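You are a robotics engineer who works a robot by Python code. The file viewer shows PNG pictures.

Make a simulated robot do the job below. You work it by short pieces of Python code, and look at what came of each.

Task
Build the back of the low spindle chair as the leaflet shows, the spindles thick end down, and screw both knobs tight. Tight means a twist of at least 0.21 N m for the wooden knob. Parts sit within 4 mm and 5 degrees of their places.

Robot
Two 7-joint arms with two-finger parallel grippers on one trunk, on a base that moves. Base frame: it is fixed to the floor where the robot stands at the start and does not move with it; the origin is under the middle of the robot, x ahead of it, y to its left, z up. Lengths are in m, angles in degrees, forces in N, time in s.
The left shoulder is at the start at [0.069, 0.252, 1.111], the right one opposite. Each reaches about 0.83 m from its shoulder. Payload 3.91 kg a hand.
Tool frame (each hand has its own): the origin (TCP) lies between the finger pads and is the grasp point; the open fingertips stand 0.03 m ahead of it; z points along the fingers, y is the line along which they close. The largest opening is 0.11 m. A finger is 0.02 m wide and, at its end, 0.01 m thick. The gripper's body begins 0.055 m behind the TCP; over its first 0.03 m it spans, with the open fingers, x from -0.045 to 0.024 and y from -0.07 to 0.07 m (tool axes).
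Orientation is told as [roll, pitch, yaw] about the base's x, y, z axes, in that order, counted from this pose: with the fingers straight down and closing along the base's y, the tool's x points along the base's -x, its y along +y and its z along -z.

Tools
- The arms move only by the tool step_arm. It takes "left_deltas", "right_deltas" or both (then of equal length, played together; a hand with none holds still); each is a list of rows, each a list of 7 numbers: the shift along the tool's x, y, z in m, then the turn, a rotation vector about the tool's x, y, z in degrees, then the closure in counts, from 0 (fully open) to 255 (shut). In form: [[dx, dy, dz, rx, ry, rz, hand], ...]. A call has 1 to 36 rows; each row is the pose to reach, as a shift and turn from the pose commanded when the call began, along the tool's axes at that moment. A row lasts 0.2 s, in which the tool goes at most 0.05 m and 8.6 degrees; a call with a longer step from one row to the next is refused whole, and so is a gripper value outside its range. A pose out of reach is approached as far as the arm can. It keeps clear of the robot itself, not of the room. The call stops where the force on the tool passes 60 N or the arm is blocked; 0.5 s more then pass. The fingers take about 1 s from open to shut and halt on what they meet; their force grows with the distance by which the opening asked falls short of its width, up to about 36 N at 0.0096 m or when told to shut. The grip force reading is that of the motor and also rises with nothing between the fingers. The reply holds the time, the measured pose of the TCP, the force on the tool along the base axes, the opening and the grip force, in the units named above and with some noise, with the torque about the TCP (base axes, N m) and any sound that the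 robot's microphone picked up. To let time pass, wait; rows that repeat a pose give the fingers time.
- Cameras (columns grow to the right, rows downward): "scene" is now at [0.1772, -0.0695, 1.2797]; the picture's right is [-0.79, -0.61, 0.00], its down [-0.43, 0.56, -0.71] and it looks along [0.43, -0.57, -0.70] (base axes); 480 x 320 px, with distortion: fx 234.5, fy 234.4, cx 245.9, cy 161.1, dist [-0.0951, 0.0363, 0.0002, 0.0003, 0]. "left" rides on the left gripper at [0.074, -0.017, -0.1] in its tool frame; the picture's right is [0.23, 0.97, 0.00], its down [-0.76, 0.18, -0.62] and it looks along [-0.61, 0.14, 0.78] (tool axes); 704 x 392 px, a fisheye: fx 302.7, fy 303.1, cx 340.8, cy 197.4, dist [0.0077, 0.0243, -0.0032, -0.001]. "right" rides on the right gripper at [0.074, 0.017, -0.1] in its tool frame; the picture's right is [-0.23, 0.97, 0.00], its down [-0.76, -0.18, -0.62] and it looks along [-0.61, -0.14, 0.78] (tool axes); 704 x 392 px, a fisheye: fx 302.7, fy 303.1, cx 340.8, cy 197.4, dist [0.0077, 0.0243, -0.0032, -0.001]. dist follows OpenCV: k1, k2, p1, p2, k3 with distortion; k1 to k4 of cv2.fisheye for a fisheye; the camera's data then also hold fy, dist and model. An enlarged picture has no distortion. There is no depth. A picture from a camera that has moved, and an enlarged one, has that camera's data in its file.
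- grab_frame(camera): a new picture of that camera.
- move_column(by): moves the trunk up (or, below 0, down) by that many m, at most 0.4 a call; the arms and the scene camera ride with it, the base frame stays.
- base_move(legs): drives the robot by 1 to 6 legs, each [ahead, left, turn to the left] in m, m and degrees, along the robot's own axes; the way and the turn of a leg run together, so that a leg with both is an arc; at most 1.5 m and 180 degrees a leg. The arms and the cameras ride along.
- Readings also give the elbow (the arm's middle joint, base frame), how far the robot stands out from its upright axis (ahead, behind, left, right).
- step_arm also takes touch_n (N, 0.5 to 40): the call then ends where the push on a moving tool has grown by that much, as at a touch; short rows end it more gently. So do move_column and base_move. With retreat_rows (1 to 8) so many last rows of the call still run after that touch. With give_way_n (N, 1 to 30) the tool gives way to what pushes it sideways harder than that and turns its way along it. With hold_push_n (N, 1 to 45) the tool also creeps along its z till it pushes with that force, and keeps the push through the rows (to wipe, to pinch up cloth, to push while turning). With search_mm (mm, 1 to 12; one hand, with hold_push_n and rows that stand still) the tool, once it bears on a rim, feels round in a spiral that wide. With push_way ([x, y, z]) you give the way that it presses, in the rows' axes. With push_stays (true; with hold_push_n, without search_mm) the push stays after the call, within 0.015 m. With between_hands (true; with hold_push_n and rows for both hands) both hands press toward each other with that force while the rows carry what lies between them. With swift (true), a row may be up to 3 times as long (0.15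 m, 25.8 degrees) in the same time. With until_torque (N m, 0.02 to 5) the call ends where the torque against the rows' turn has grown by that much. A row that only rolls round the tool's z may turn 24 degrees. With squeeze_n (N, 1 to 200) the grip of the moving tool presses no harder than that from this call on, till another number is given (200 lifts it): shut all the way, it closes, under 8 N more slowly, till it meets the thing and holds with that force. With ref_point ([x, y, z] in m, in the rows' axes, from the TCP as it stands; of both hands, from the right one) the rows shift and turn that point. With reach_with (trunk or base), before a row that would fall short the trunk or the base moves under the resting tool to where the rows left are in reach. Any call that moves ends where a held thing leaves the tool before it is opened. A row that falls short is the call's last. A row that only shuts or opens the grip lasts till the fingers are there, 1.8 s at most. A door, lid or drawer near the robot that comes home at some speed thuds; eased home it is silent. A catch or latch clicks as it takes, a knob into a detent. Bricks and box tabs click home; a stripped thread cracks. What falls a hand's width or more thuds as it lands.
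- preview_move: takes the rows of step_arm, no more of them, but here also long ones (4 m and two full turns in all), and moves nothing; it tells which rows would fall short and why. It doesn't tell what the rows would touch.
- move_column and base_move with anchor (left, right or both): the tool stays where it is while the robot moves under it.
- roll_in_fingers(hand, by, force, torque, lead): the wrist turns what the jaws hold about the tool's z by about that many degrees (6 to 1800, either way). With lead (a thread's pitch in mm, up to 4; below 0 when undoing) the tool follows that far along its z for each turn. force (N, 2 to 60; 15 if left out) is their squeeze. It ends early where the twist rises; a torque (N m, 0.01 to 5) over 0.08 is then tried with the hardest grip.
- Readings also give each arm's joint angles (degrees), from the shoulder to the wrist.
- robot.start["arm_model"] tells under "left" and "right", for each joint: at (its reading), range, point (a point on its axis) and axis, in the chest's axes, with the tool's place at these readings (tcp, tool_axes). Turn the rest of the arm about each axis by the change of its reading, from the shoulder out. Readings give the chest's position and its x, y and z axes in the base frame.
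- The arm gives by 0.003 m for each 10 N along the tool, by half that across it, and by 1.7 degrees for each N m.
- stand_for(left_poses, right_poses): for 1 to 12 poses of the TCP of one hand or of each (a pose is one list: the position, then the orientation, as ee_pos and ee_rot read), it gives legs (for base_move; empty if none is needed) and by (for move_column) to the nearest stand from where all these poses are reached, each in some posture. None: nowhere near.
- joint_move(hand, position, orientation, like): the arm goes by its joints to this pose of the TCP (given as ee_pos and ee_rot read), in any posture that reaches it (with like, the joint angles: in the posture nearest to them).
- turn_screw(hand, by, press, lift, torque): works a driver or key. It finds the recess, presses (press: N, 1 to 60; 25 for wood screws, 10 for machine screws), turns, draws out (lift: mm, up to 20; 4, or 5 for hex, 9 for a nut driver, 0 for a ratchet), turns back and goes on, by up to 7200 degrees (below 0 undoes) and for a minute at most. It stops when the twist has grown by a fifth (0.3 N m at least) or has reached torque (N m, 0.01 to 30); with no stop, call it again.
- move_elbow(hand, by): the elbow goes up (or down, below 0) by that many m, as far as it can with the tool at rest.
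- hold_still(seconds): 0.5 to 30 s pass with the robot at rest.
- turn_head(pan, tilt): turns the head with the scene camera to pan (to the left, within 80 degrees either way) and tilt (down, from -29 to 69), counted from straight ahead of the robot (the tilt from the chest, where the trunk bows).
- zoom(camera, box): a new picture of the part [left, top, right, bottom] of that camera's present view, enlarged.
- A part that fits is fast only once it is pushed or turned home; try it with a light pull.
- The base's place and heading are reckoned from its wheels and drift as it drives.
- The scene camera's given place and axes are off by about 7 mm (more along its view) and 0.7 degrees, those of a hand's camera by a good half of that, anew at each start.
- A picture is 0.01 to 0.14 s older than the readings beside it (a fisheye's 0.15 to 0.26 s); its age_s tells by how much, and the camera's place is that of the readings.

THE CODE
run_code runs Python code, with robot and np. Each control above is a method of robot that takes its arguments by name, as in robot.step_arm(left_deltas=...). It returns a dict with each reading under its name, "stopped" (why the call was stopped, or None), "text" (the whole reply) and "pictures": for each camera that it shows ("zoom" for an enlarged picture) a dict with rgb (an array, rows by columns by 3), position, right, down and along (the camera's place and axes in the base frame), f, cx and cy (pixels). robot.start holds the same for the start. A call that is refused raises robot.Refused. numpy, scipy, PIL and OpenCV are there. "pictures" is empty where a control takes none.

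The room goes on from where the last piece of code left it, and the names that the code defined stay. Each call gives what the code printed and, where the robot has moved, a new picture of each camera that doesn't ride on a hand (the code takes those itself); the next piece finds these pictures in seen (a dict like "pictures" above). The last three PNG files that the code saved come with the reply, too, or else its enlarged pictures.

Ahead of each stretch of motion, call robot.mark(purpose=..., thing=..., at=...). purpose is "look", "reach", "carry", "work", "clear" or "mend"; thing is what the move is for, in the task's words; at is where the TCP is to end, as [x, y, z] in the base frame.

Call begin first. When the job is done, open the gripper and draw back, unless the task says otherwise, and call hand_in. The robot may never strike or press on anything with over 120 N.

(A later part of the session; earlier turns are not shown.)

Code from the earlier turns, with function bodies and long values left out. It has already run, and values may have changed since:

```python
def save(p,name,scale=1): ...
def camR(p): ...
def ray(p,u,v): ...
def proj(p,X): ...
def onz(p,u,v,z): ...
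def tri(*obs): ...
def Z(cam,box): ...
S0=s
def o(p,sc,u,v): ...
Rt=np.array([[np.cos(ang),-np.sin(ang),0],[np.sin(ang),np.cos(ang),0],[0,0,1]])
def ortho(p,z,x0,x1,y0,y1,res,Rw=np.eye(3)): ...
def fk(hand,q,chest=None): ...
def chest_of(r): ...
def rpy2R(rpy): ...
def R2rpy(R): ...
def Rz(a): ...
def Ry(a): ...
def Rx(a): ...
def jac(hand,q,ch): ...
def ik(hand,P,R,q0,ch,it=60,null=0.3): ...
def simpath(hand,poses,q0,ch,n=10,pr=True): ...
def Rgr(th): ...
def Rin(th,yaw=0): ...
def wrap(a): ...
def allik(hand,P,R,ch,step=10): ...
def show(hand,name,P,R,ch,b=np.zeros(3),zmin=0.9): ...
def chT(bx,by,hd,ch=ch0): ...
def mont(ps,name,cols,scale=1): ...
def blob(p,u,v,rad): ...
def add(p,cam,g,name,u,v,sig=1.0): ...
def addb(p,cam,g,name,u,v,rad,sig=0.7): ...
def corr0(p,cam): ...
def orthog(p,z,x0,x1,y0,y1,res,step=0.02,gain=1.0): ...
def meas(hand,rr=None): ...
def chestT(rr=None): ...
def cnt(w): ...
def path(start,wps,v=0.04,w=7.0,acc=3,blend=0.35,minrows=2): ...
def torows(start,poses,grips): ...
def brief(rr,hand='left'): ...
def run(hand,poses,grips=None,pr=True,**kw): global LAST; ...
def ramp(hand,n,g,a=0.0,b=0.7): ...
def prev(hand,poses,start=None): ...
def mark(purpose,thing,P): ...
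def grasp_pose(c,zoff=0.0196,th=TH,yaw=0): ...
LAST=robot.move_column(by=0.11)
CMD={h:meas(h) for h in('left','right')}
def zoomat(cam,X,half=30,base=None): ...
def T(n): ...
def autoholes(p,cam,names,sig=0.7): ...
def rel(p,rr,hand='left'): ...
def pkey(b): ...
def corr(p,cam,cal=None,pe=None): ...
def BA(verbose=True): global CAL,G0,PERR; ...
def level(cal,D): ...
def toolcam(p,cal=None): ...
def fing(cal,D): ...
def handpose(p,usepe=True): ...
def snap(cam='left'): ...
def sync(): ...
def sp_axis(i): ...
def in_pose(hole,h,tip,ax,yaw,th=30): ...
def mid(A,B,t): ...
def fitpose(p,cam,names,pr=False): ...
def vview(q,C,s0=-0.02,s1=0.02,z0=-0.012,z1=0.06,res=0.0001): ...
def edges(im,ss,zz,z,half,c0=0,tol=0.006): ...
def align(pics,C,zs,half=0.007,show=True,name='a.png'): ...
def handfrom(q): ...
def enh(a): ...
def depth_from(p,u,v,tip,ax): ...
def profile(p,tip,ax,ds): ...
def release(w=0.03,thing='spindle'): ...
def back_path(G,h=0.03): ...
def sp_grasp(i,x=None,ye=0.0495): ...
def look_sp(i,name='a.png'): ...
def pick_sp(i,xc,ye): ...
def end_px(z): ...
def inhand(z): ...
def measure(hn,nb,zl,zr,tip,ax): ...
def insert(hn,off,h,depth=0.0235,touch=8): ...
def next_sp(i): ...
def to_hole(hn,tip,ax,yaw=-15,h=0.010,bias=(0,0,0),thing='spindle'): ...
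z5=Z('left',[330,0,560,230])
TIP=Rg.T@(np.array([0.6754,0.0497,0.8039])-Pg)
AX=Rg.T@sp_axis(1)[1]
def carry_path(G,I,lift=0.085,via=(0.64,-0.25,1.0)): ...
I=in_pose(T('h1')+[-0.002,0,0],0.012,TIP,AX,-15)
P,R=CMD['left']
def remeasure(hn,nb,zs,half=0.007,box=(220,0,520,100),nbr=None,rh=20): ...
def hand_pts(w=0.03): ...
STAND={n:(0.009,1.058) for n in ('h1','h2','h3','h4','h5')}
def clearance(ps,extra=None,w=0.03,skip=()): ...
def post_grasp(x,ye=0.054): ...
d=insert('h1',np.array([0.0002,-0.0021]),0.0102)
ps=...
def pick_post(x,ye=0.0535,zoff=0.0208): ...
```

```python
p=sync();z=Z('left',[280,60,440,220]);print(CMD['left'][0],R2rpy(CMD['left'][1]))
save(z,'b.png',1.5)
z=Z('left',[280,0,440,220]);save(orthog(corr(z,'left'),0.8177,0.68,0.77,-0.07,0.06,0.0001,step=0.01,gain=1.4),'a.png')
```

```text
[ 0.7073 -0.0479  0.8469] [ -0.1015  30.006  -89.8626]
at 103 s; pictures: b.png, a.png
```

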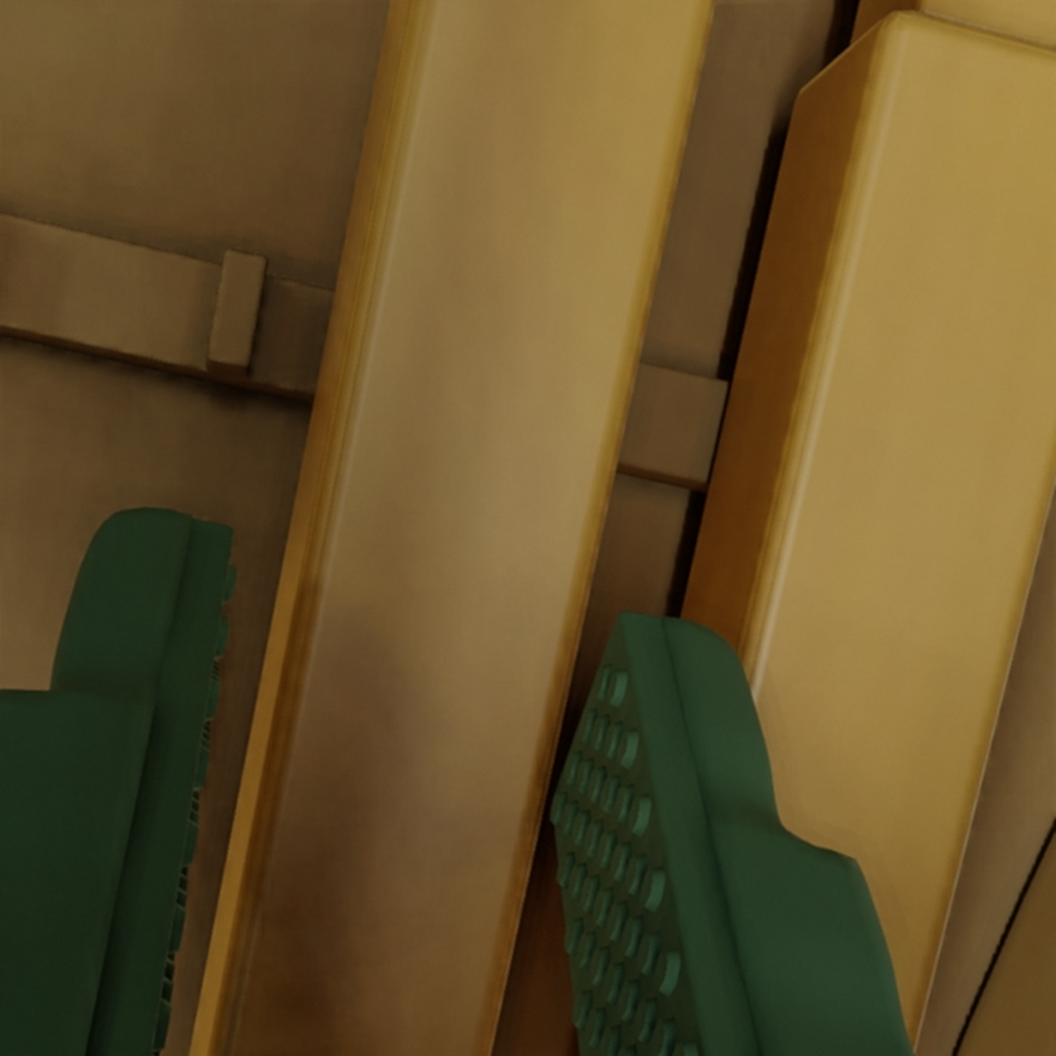

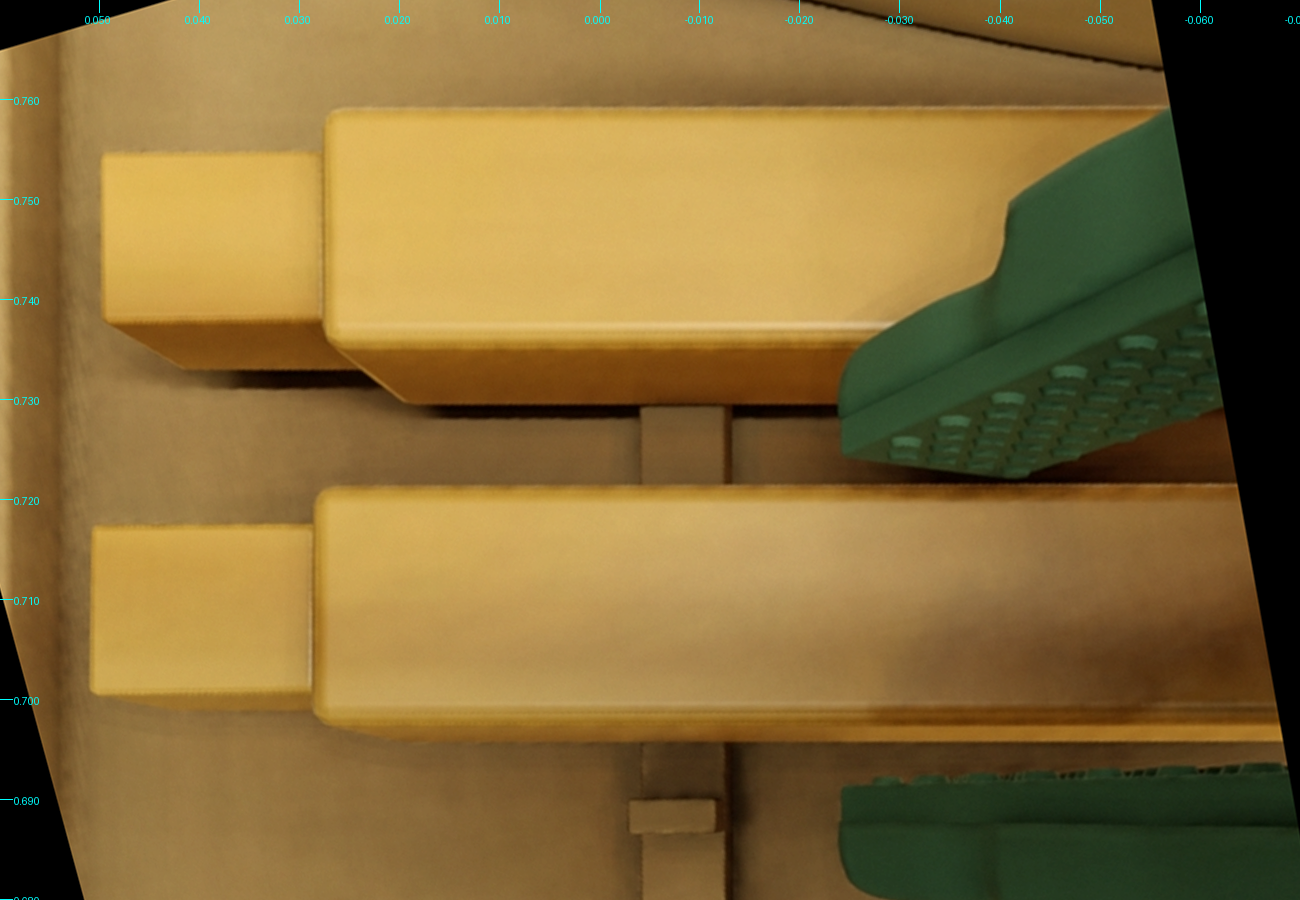

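```python
def pick_post(x,ye=0.0535,zoff=0.0208,first=-0.005):
    G=grasp_pose([x,ye-0.09,0.8057],zoff=zoff,th=30);P0=CMD['left'][0]
    ps=[(np.r_[G[0][:2],P0[2]+first],G[1])]*2+[(G[0]+[0,0,d],G[1]) for d in (0.016,0.011,0.005,0)]
    rr=run('left',ps,touch_n=6)
    if rr['stopped']: return None
    rr=run('left',[G],[255]);p=sync();z=Z('left',[220,0,520,100]);print(CMD['left'][0],R2rpy(CMD['left'][1]))
    save(orthog(corr(z,'left'),0.8147,x-0.04,x+0.05,-0.06,0.07,0.0001,step=0.01,gain=1.4),'a.png');return z
mark('mend','post',[0.709,-0.048,0.825])
z=pick_post(0.7089,ye=0.0526,zoff=0.0222,first=0.001)
```

```text
t=105.0 left P=[ 0.7075 -0.0488  0.8254] rpy=[ -0.1  30.1 -90.4] F=[ 0.4 -0.3 -0.6] T=[ 0.02  0.01 -0.01] w=0.0298 gf=0.0 q=[93.3, 64.8, -120.8, 79.9, 63.0, -66.4, -49.1] stopped=None
    left joints allow a turn about the tool's z of: [120.0, -220.0]
t=105.6 left P=[ 0.7076 -0.0487  0.8254] rpy=[  0.   30.1 -90.4] F=[ 0.6  0.2 -0.4] T=[-0.02 -0.02  0.03] w=0.0246 gf=35.9 q=[93.3, 64.8, -120.8, 79.9, 62.9, -66.4, -49.1] stopped=None
    left joints allow a turn about the tool's z of: [120.0, -220.0]
[ 0.7077 -0.0471  0.8265] [ -0.077   30.0583 -90.4054]
at 106 s; pictures: scene, a.png
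```

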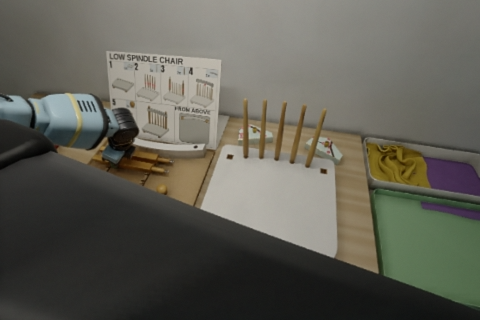

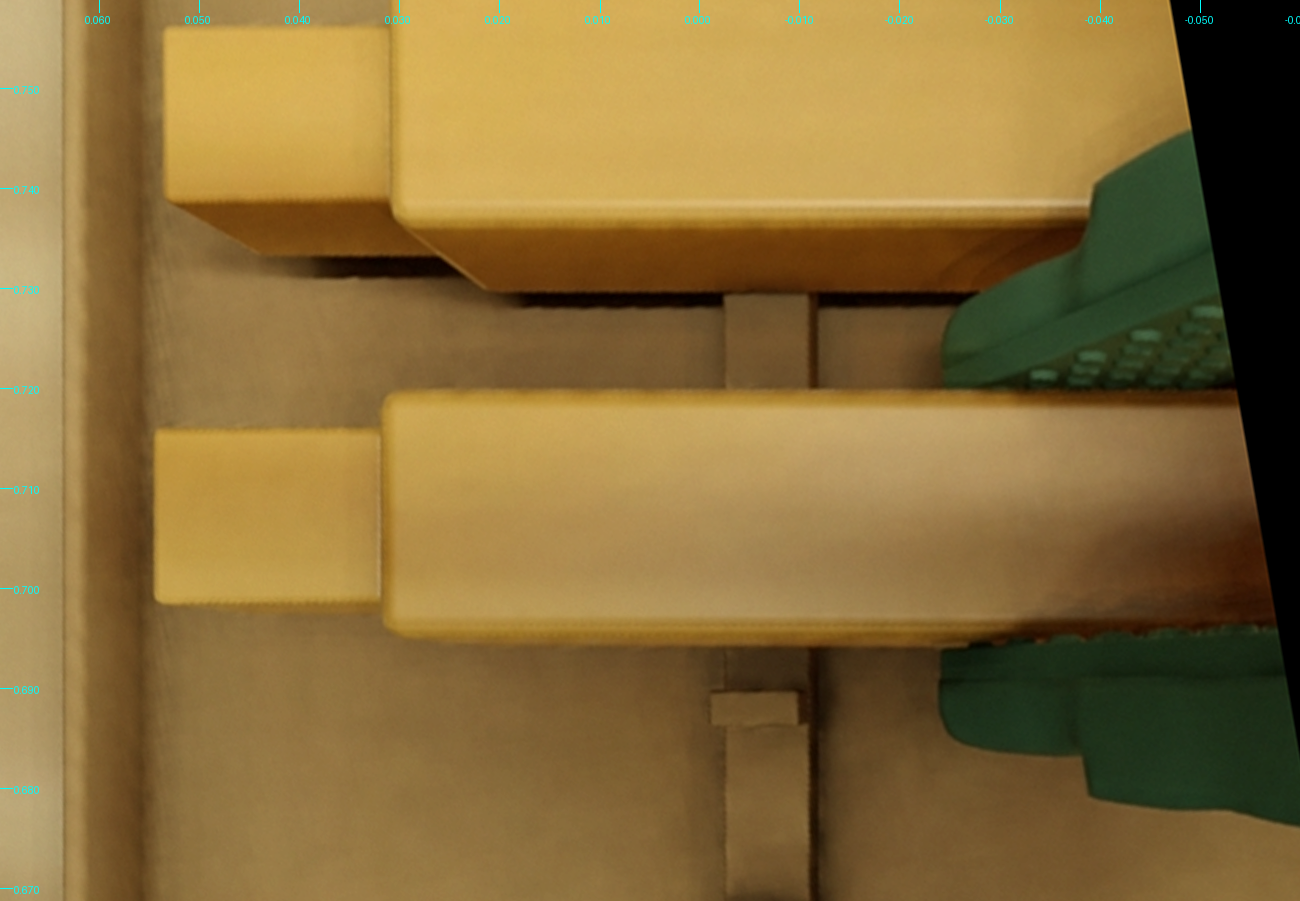

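```python
Pg,Rg=CMD['left'];TIP=Rg.T@(np.array([0.7073,0.0545,0.8057])-Pg);AX=Rg.T@np.array([0,1.,0]);AX[1]=0.001;print(TIP,AX)
dv=T('pL')-T('pR');YAW=np.degrees(np.arctan2(-dv[0],dv[1]));print(YAW)
def post_pts(tip,ax):
    n=np.cross(ax,[0,1,0]);return np.array([tip-ax*d+n*a+np.array([0,b,0]) for d in np.linspace(0,0.283,15) for a in(-0.012,0.012) for b in(-0.012,0.012)])
I=in_pose(T('pR')+[-0.002,0.001,0],0.012,TIP,AX,YAW)
G=CMD['left']
ps=path(G,[(G[0]+[0,0,0.08],G[1]),(np.array([0.65,-0.27,1.0]),mid(G[1],I[1],0.55)),(I[0]+[-0.06,0.01,0.03],I[1]),I],v=0.04,w=7.5,blend=0.45);ps+=[ps[-1]]*2
print(clearance(ps,post_pts(TIP,AX),0.025));prev('left',ps);print(I[0],R2rpy(I[1]),np.round([(P+R@TIP)[2] for P,R in ps],3))
```

```text
[ 0.0775 -0.001   0.0689] [0.8655 0.001  0.5009]
0.5978619302788454
[238 238 233 213 189 167 148 131 114  97  82  72  70  69  64  58  60  62  65  64  59  54  51  32  17  15  15  15]
every row is in reach
[ 0.7612 -0.7033  0.954 ] [ -0.1144 -59.941    0.6969] [0.819 0.844 0.876 0.888 0.891 0.893 0.895 0.898 0.901 0.902 0.903 0.903 0.903 0.902 0.9   0.897 0.894 0.891 0.888 0.886 0.884 0.883 0.881 0.87  0.858 0.852
 0.852 0.852]
at 106 s; pictures: scene
```

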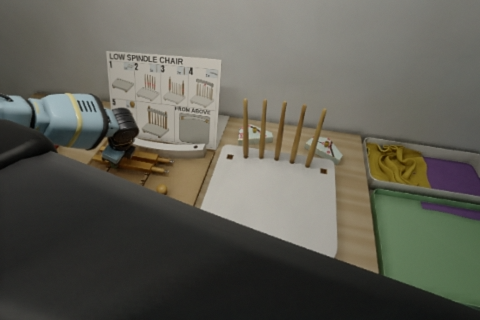

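```python
mark('carry','post',I[0]-[0,0,0.036])
rr=run('left',ps);p=sync();P,R=CMD['left'];print('tip',P+R@TIP-T('pR'),'axis',R@AX)
def postview(hn,box=(220,0,520,100),rh=20):
    zl=Z('left',box);zr=zoomat('right',T(hn)+[0,0,0.012],rh);ims=[];qs=[]
    for p,c in((zl,'left'),(zr,'right')):
        q=corr(p,c);im,e,ss,zz=vview(q,T(hn),-0.025,0.025,-0.016,0.05,0.00008);print('e',e[:2],'dist',np.linalg.norm((Rt.T@q['position']-T(hn))[:2]),'height',q['position'][2]-T(hn)[2])
        ims.append(np.clip(im*1.5,0,255).astype(np.uint8));qs.append(q)
    mont(ims,'a.png',2);mont([zl,zr],'b.png',2);return qs
qs=postview('pR')
```

```text
t=111.4 left P=[ 0.7616 -0.7038  0.9565] rpy=[ -0.1 -60.    0.5] F=[-0.1 -0.4 -0.6] T=[ 0.02  0.03 -0.01] w=0.0243 gf=35.9 q=[85.7, 1.4, -99.5, 81.2, 13.3, -86.6, 102.1] stopped=None
    left joints allow a turn about the tool's z of: [170.0, -110.0]
tip [-0.0006  0.0004  0.0122] axis [ 0.0014  0.0005 -0.9999]
e [ 0.1188 -0.9929] dist 0.14525128905869128 height 0.0979953456499778
e [ 0.5962 -0.8028] dist 0.5378337025399083 height 0.46074339603873804
at 111 s; pictures: scene, a.png, b.png
```

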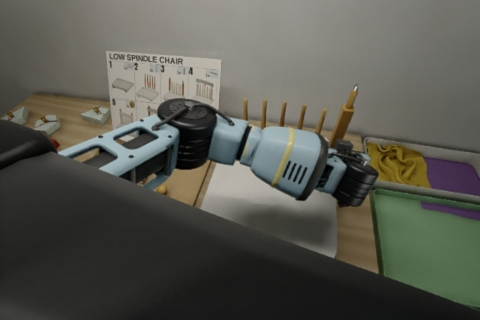

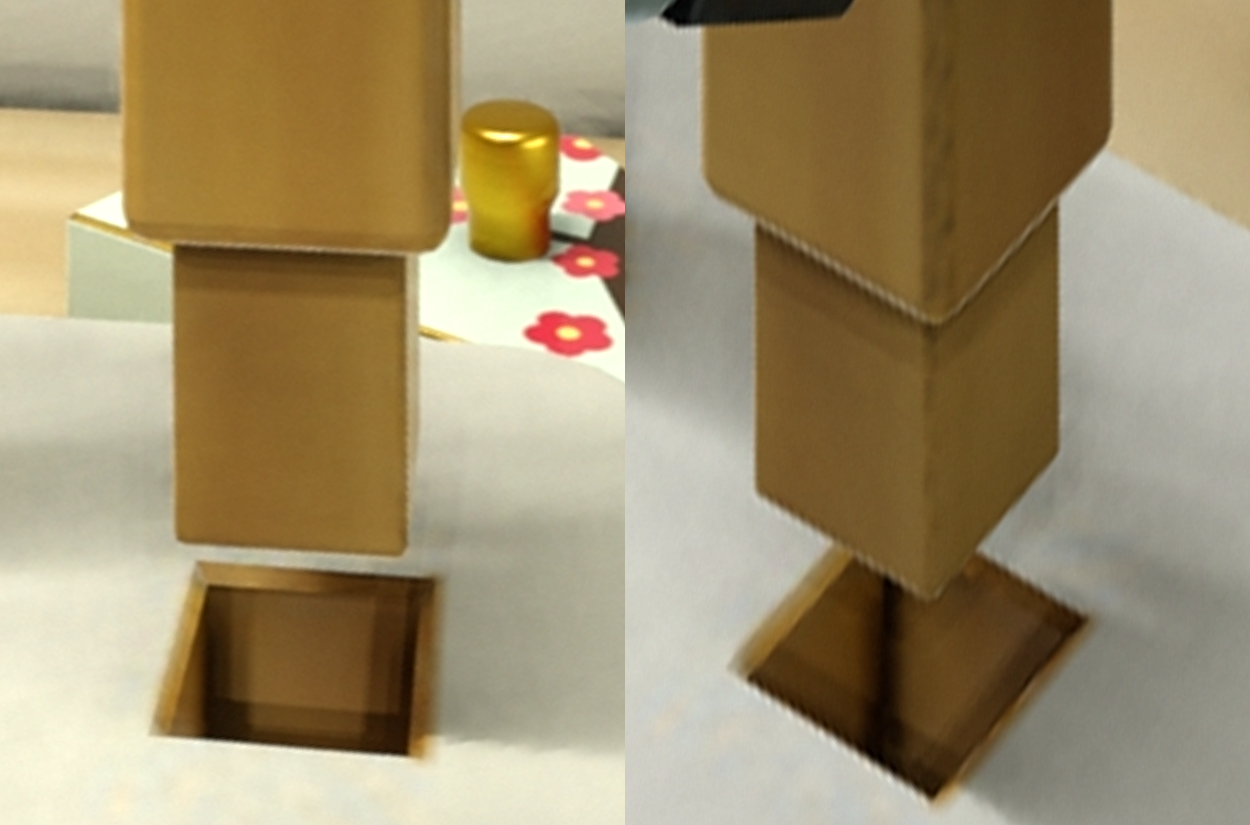

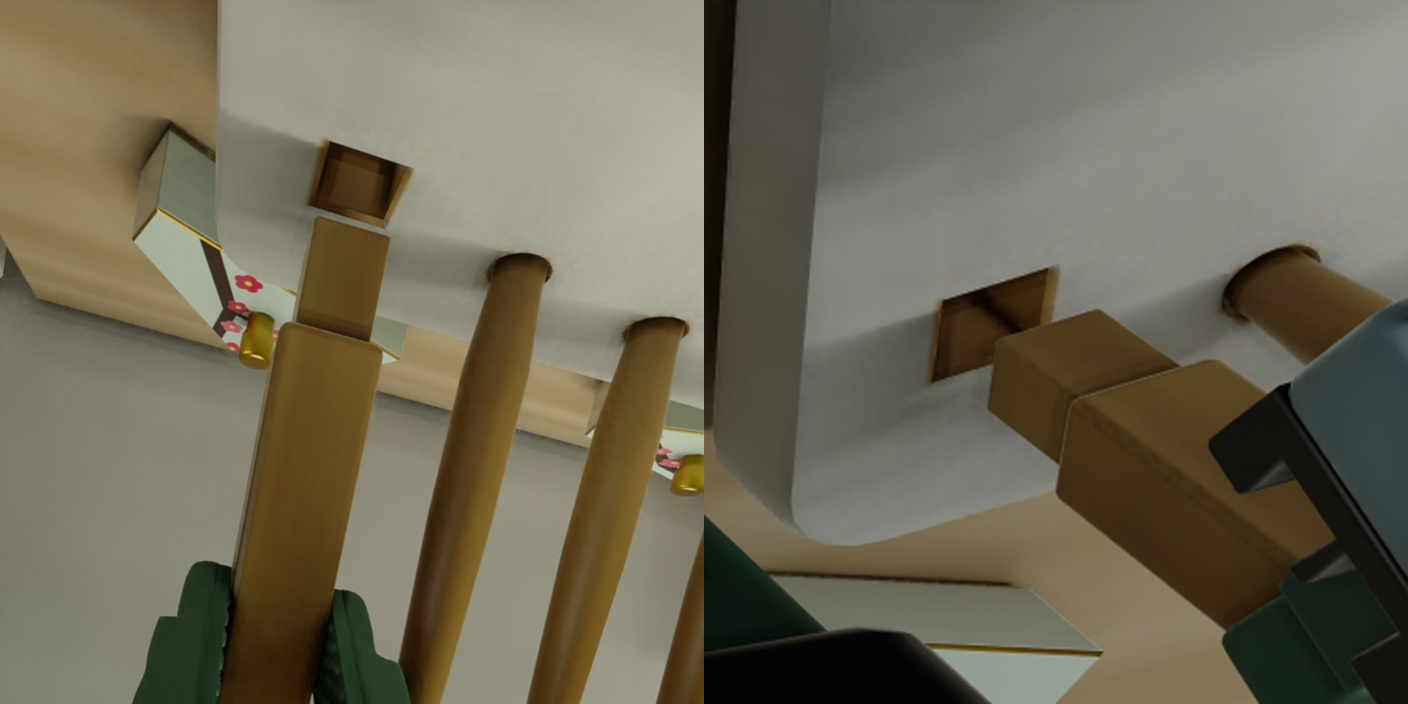

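```python
d=insert('pR',np.array([0.0,0.0003]),0.0136,depth=0.027,touch=10)
brief(LAST)
```

```text
stopped depth mm 23.5 moved [ 0.0003 -0.0007 -0.0371] F [-1.6, 0.1, 1.0]
t=114.2 left P=[ 0.7619 -0.704   0.9182] rpy=[ -0.2 -60.3   0.7] F=[-1.5 -0.6  1. ] T=[-0.    0.1  -0.01] w=0.0243 gf=35.7 q=[82.1, -0.3, -101.8, 75.9, 10.1, -83.4, 104.5] stopped=stopped in row 11 (left hand): the force on the tool changed by as much as was asked; the commanded pose now lies on the row's line, as far along as the tool got
    left joints allow a turn about the tool's z of: [170.0, -110.0] | stopped in row 11 (left hand): the force on the tool changed by as much as was asked; the commanded pose now lies on the row's line, as far along as the tool got
at 114 s; pictures: scene, b.png
```

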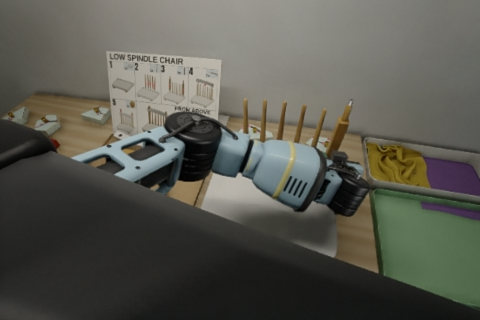

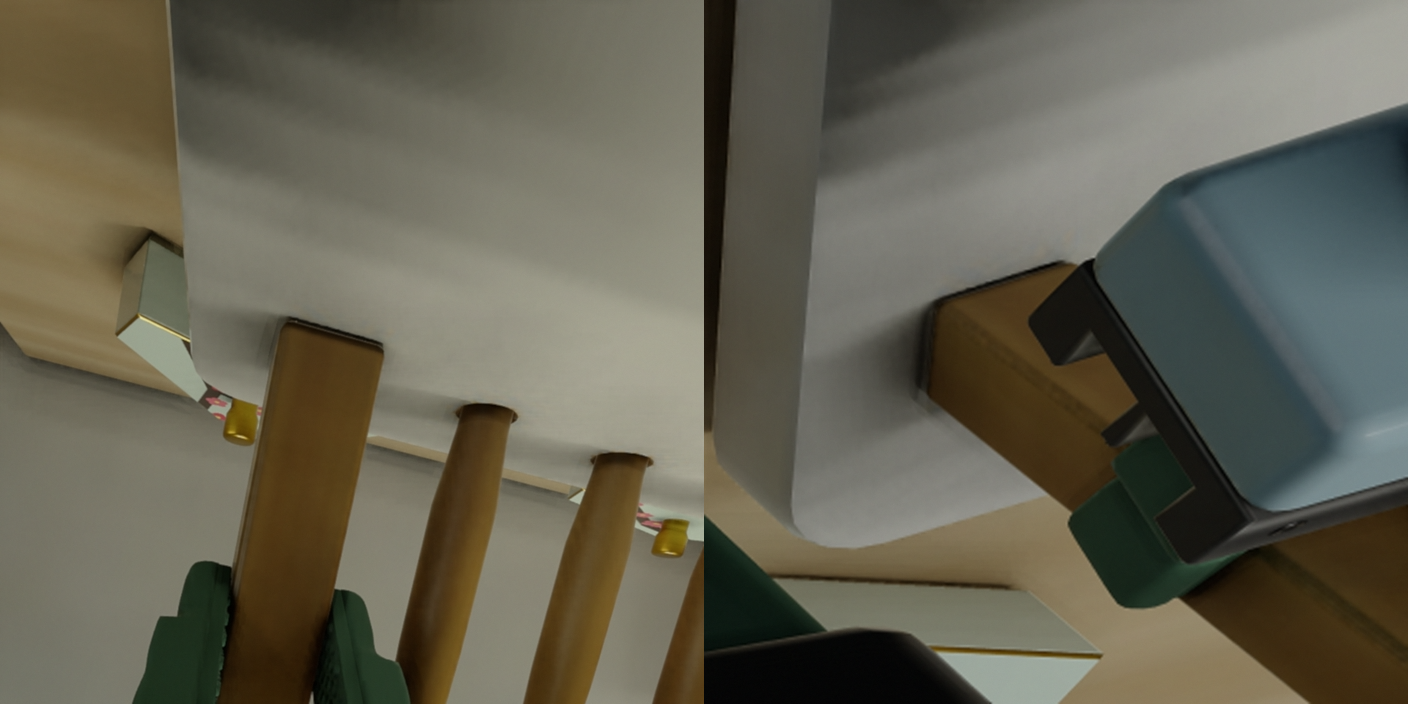

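```python
Pb,Rb=CMD['left'];mark('work','post',Pb-[0,0,0.001])
za=Z('left',[290,0,450,110])
rr=run('left',[(Pb+[0,0,-d],Rb) for d in (0.003,0.007,0.011,0.013,0.013)],touch_n=28)
zb_=Z('left',[290,0,450,110]);print(handpose(zb_)[0]-Pb)
mont([za,zb_],'b.png',2)
```

```text
t=115.3 left P=[ 0.7613 -0.7031  0.9177] rpy=[ -0.5 -61.5   0.9] F=[-2.7  0.8 26.9] T=[ 0.13 -0.35  0.03] w=0.0243 gf=35.9 q=[81.4, -0.6, -101.9, 75.1, 8.6, -83.2, 105.0] stopped=None
    left joints allow a turn about the tool's z of: [160.0, -100.0]
[-0.0011 -0.0018 -0.0009]
at 115 s; pictures: scene, b.png
```

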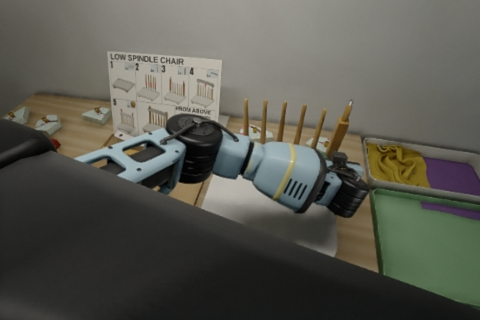

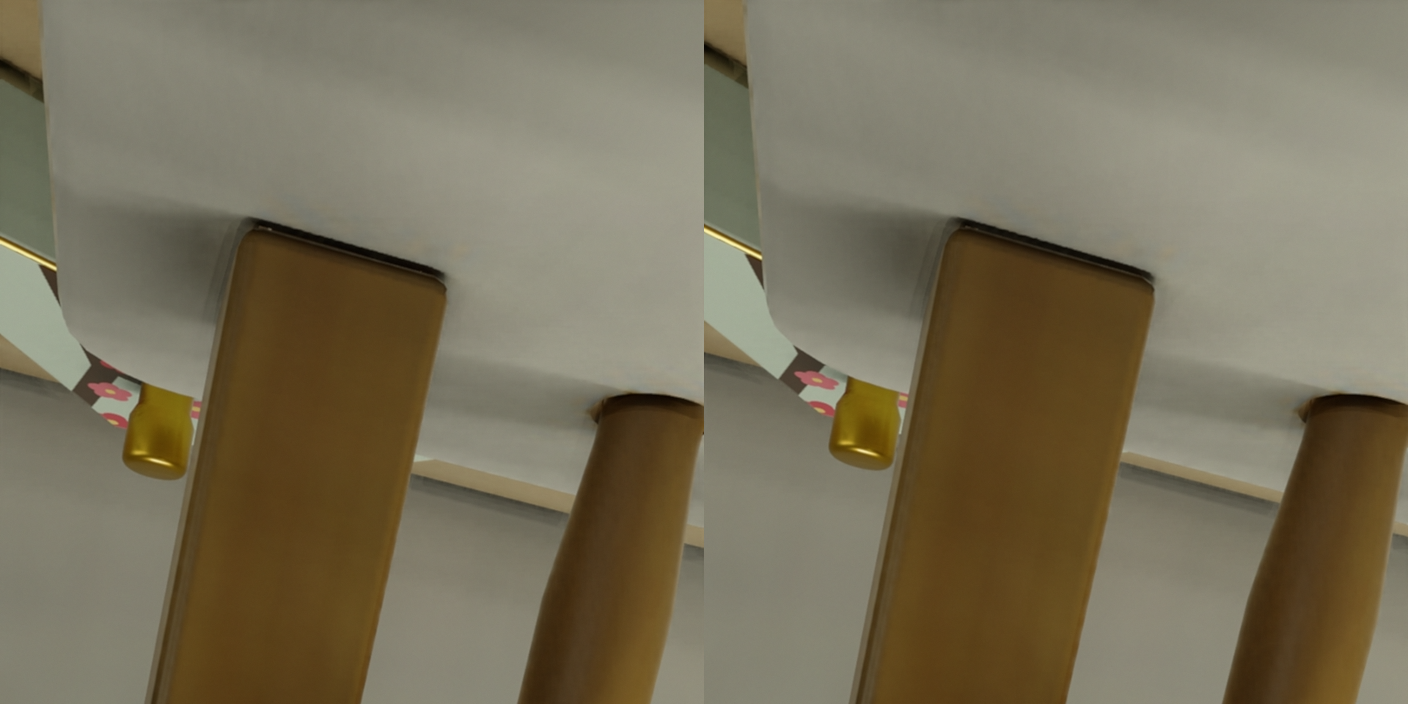

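```python
rr=run('left',[(Pb+[0,0,d],Rb) for d in (-0.006,0.0,0.002,0.002,0.002)])
zc=Z('left',[290,0,450,110]);print(handpose(zc)[0]-Pb)
mont([zb_,zc],'b.png',2)
```

```text
t=116.4 left P=[ 0.763  -0.7027  0.9196] rpy=[ -1.  -60.2   1.5] F=[ 2.3 -2.3 -6.5] T=[-0.21 -0.16 -0.01] w=0.0243 gf=36.0 q=[81.7, 0.1, -101.0, 76.4, 9.6, -83.3, 104.2] stopped=None
    left joints allow a turn about the tool's z of: [170.0, -110.0]
[ 0.0019 -0.0002  0.0011]
at 116 s; pictures: scene, b.png
```

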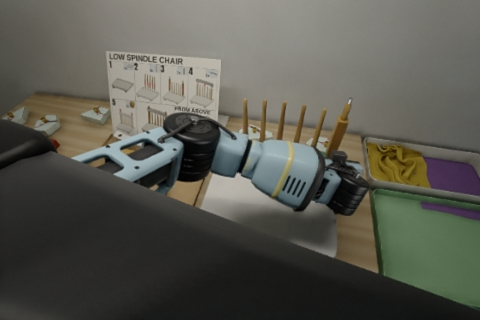

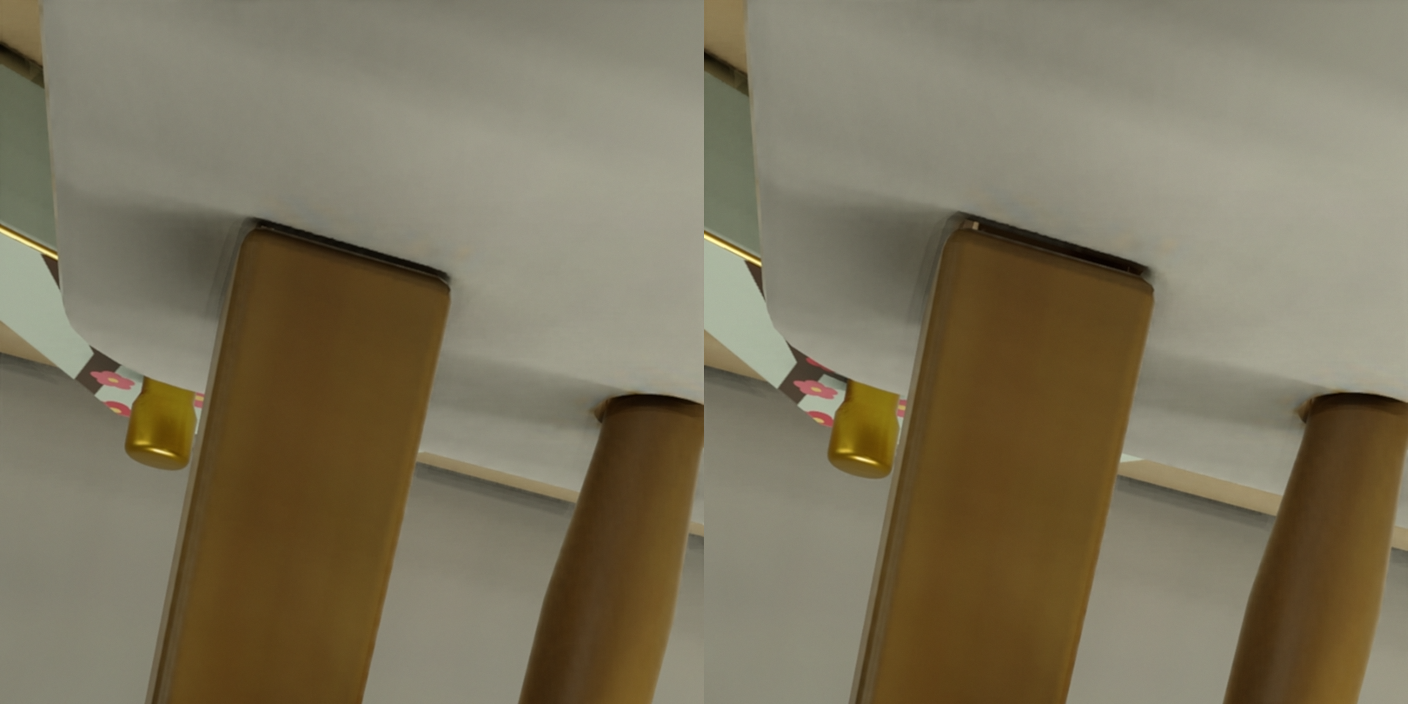

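```python
rr=run('left',[(Pb+[0,0,d],Rb) for d in (-0.002,-0.005,-0.005,-0.0015)])
zd=Z('left',[290,0,450,110])
release(0.034,'post')
ze=Z('left',[290,0,450,110]);mont([zd,ze],'b.png',2)
STAND['pR']=(0.0177,1.10)
G=post_grasp(0.749);P,R=CMD['left']
ps=path(CMD['left'],[(P+[-0.085,0,0.02],R),(np.array([0.65,-0.30,0.97]),mid(R,G[1],0.5)),(G[0]+[-0.01,-0.015,0.085],G[1]),(G[0]+[0,0,0.036],G[1])],v=0.04,w=7.5,blend=0.4);ps+=[ps[-1]]*2
print(clearance(ps,w=0.034,skip=('pR',)),clearance(ps,w=0.034));prev('left',ps)
```

```text
t=117.5 left P=[ 0.7623 -0.7031  0.9182] rpy=[ -0.3 -60.5   0.8] F=[ 0.8 -1.1  4.2] T=[ 0.01 -0.15 -0.01] w=0.0243 gf=35.9 q=[81.4, -0.1, -101.0, 75.9, 9.2, -83.4, 104.0] stopped=None
    left joints allow a turn about the tool's z of: [170.0, -110.0]
[ 16  36  66  79  86  90  91  89  85  97 118 140 156 172 190 207 220 234 250 268 287 304 311 315 315 315] [  9  21  48  61  76  90  91  89  85  97 118 140 156 172 190 207 220 234 250 268 287 304 311 315 315 315]
every row is in reach
at 119 s; pictures: scene, b.png
```

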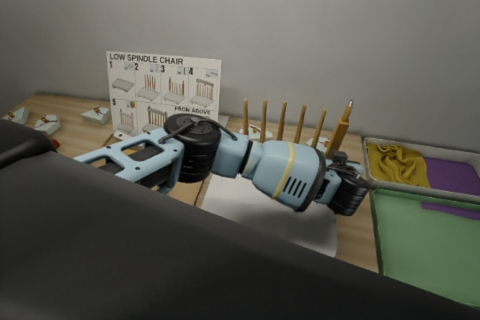

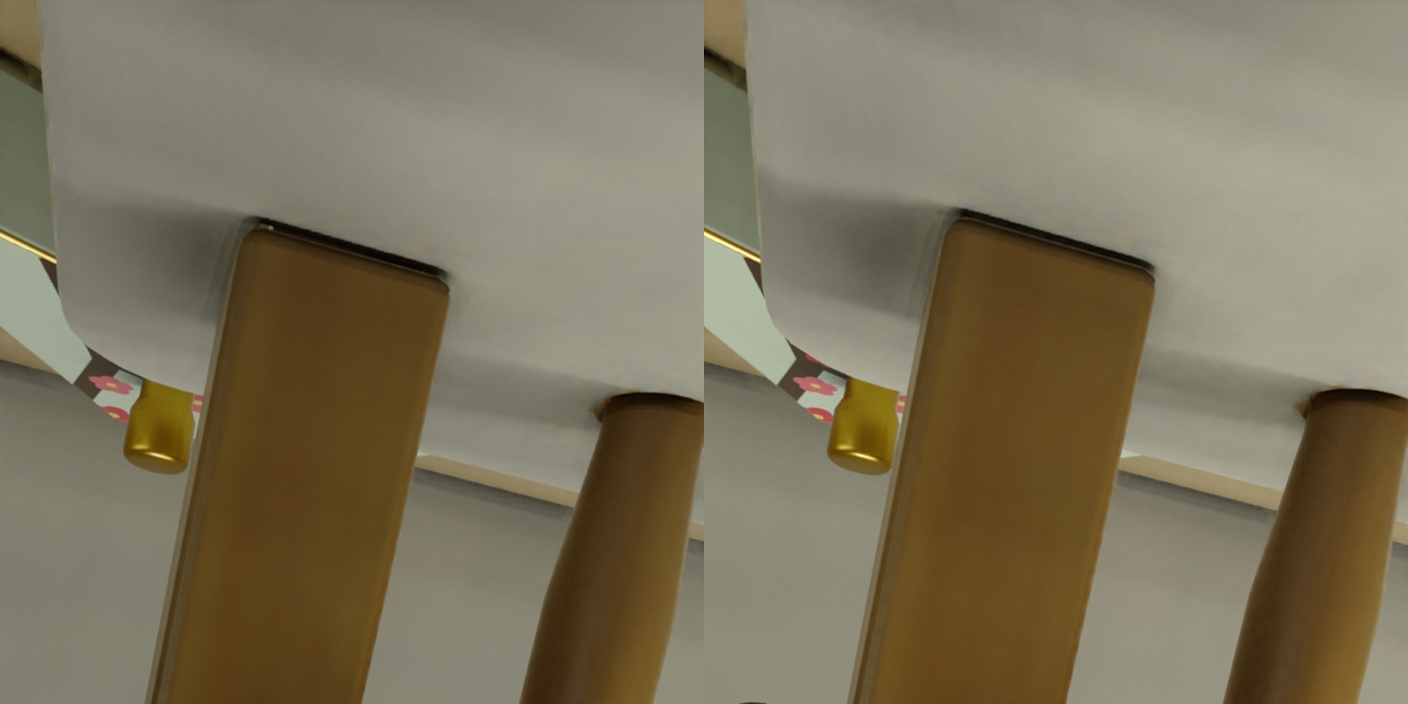

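```python
Sn=snap('scene');zq=Z('scene',[95,40,235,160]);save(zq,'a.png',2)
q0=corr0(S0,'scene');q1=corr(Sn,'scene')
for a,b in(((97,50),(106,51)),((228,27),(221,58))):
    X,e=tri((q0,*a),(q1,*b));print(Rt.T@X,e)
print('bottom corner',Rt.T@onz(corr(z5,'left'),*o(None,2,1262,640)[1:],0.783),Rt.T@onz(corr(z5,'left'),*o(None,2,1250,615)[1:],0.795))
```

```text
[0.993  0.0742 1.0456] [0.1, 0.1]
[ 0.9939 -0.3437  1.0489] [2.9, 2.9]
bottom corner [0.8523 0.0801 0.783 ] [0.837  0.0763 0.795 ]
at 119 s; pictures: a.png
```

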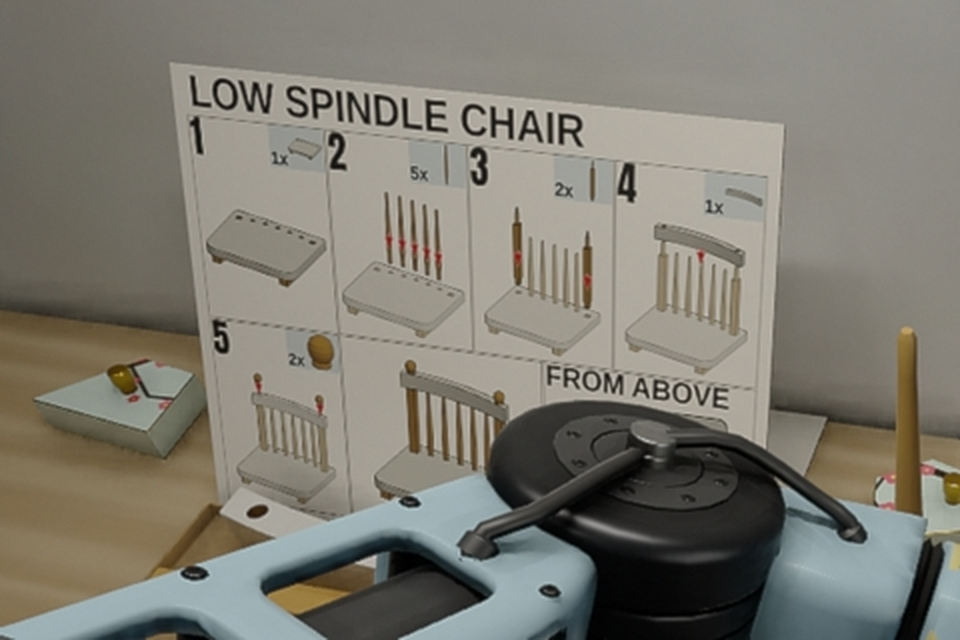

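```python
G=post_grasp(0.7497,0.063);P,R=CMD['left']
ps=path(CMD['left'],[(P+[-0.085,0,0.02],R),(np.array([0.65,-0.30,0.97]),mid(R,G[1],0.5)),(G[0]+[-0.01,-0.015,0.085],G[1]),(G[0]+[0.002,0,0.036],G[1])],v=0.04,w=7.5,blend=0.4);ps+=[ps[-1]]*2
mark('reach','post',G[0])
rr=run('left',ps,ramp('left',len(ps),cnt(0.0305),0.3,0.5))
p=sync();z=Z('left',[280,0,440,220]);print(CMD['left'][0],R2rpy(CMD['left'][1]))
save(orthog(corr(z,'left'),0.8177,0.72,0.81,-0.07,0.06,0.0001,step=0.01,gain=1.4),'a.png')
zs=zoomat('scene',T('h3')+[0,0,0.13],62);save(zs,'c.png',3)
```

```text
t=124.4 left P=[ 0.7476 -0.0376  0.859 ] rpy=[ -0.1  30.1 -89.8] F=[0.5 1.  0.1] T=[0.01 0.02 0.02] w=0.0304 gf=0.1 q=[97.8, 61.5, -121.3, 71.6, 68.9, -67.6, -57.1] stopped=None
    left joints allow a turn about the tool's z of: [110.0, -230.0]
[ 0.7487 -0.0357  0.8604] [ -0.1047  30.0015 -89.9212]
at 124 s; pictures: scene, a.png, c.png
```

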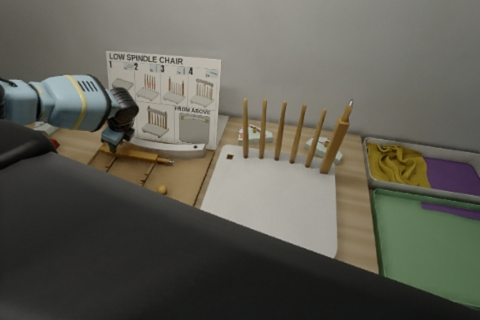

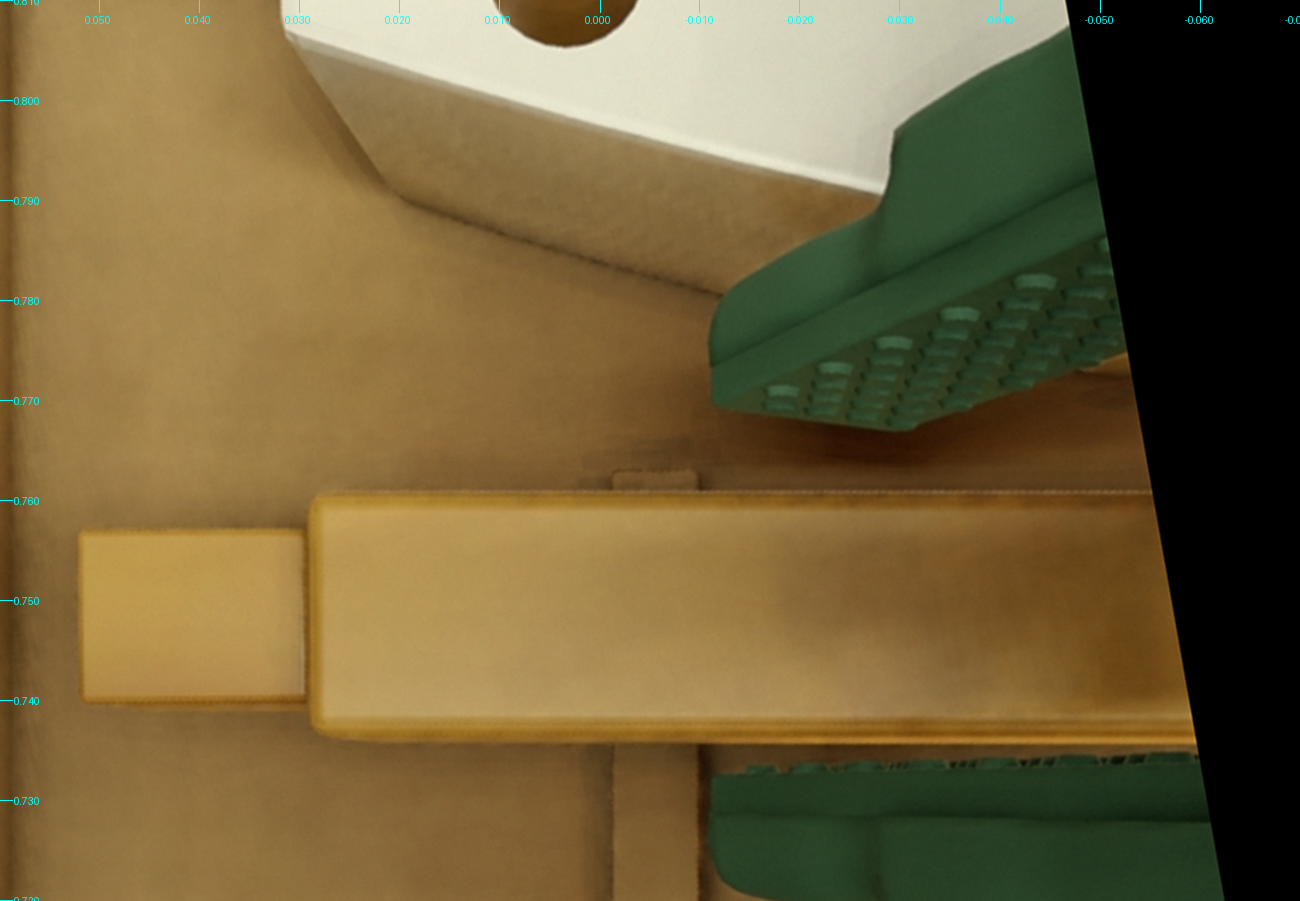

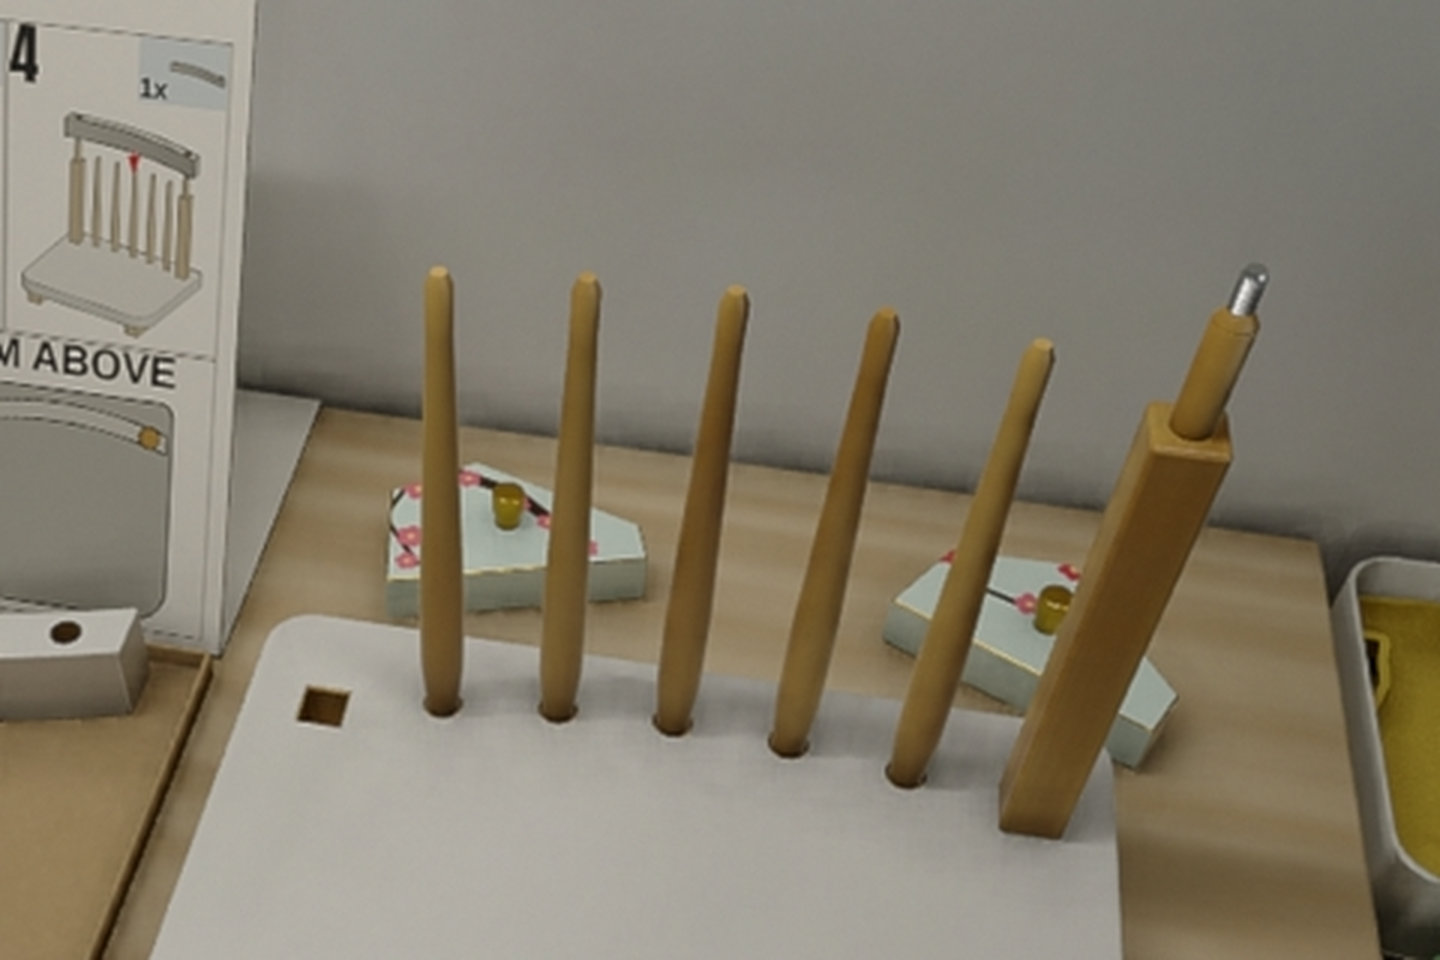

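```python
qs=fitpose(zs,'scene',['pL'],True)
for n,uv,zt in(('h1',(439,271),1.056),('h2',(588,277),1.056),('h3',(736,291),1.056),('h4',(887,314),1.056),('h5',(1043,344),1.056),('pR',(1256,272),1.098)):
    print(n,np.round((Rt.T@onz(qs,*o(None,3,*uv)[1:],zt)-T(n))*1000,1))
z=pick_post(0.7488,ye=0.0635,zoff=0.0208)
```

```text
scene pL [ 0.1 -0.1] 176
  pe [-0.  0. -0.] [-0.01 -0.01 -0.  ] res [-0.  0.]
h1 [  1.5   0.1 215.5]
h2 [  1.2  -0.1 215.5]
h3 [  0.9   0.1 215.6]
h4 [  0.4   0.  215.5]
h5 [  1.1  -0.2 215.5]
pR [  0.3   0.6 257.5]
t=126.5 left P=[ 0.7486 -0.0391  0.8208] rpy=[ -0.1  30.1 -89.8] F=[-1.  -0.6  0.2] T=[ 0.02 -0.    0.  ] w=0.0304 gf=0.0 q=[92.2, 58.1, -120.7, 66.5, 69.5, -63.5, -56.2] stopped=None
    left joints allow a turn about the tool's z of: [110.0, -230.0]
t=127.0 left P=[ 0.7486 -0.0391  0.8208] rpy=[ -0.1  29.9 -89.9] F=[-0.7 -0.2 -0.1] T=[-0.05  0.02  0.  ] w=0.0248 gf=35.6 q=[92.2, 58.1, -120.7, 66.4, 69.5, -63.5, -56.2] stopped=None
    left joints allow a turn about the tool's z of: [110.0, -230.0]
[ 0.7497 -0.0387  0.8226] [ -0.1127  29.8044 -89.817 ]
at 127 s; pictures: scene, a.png
```

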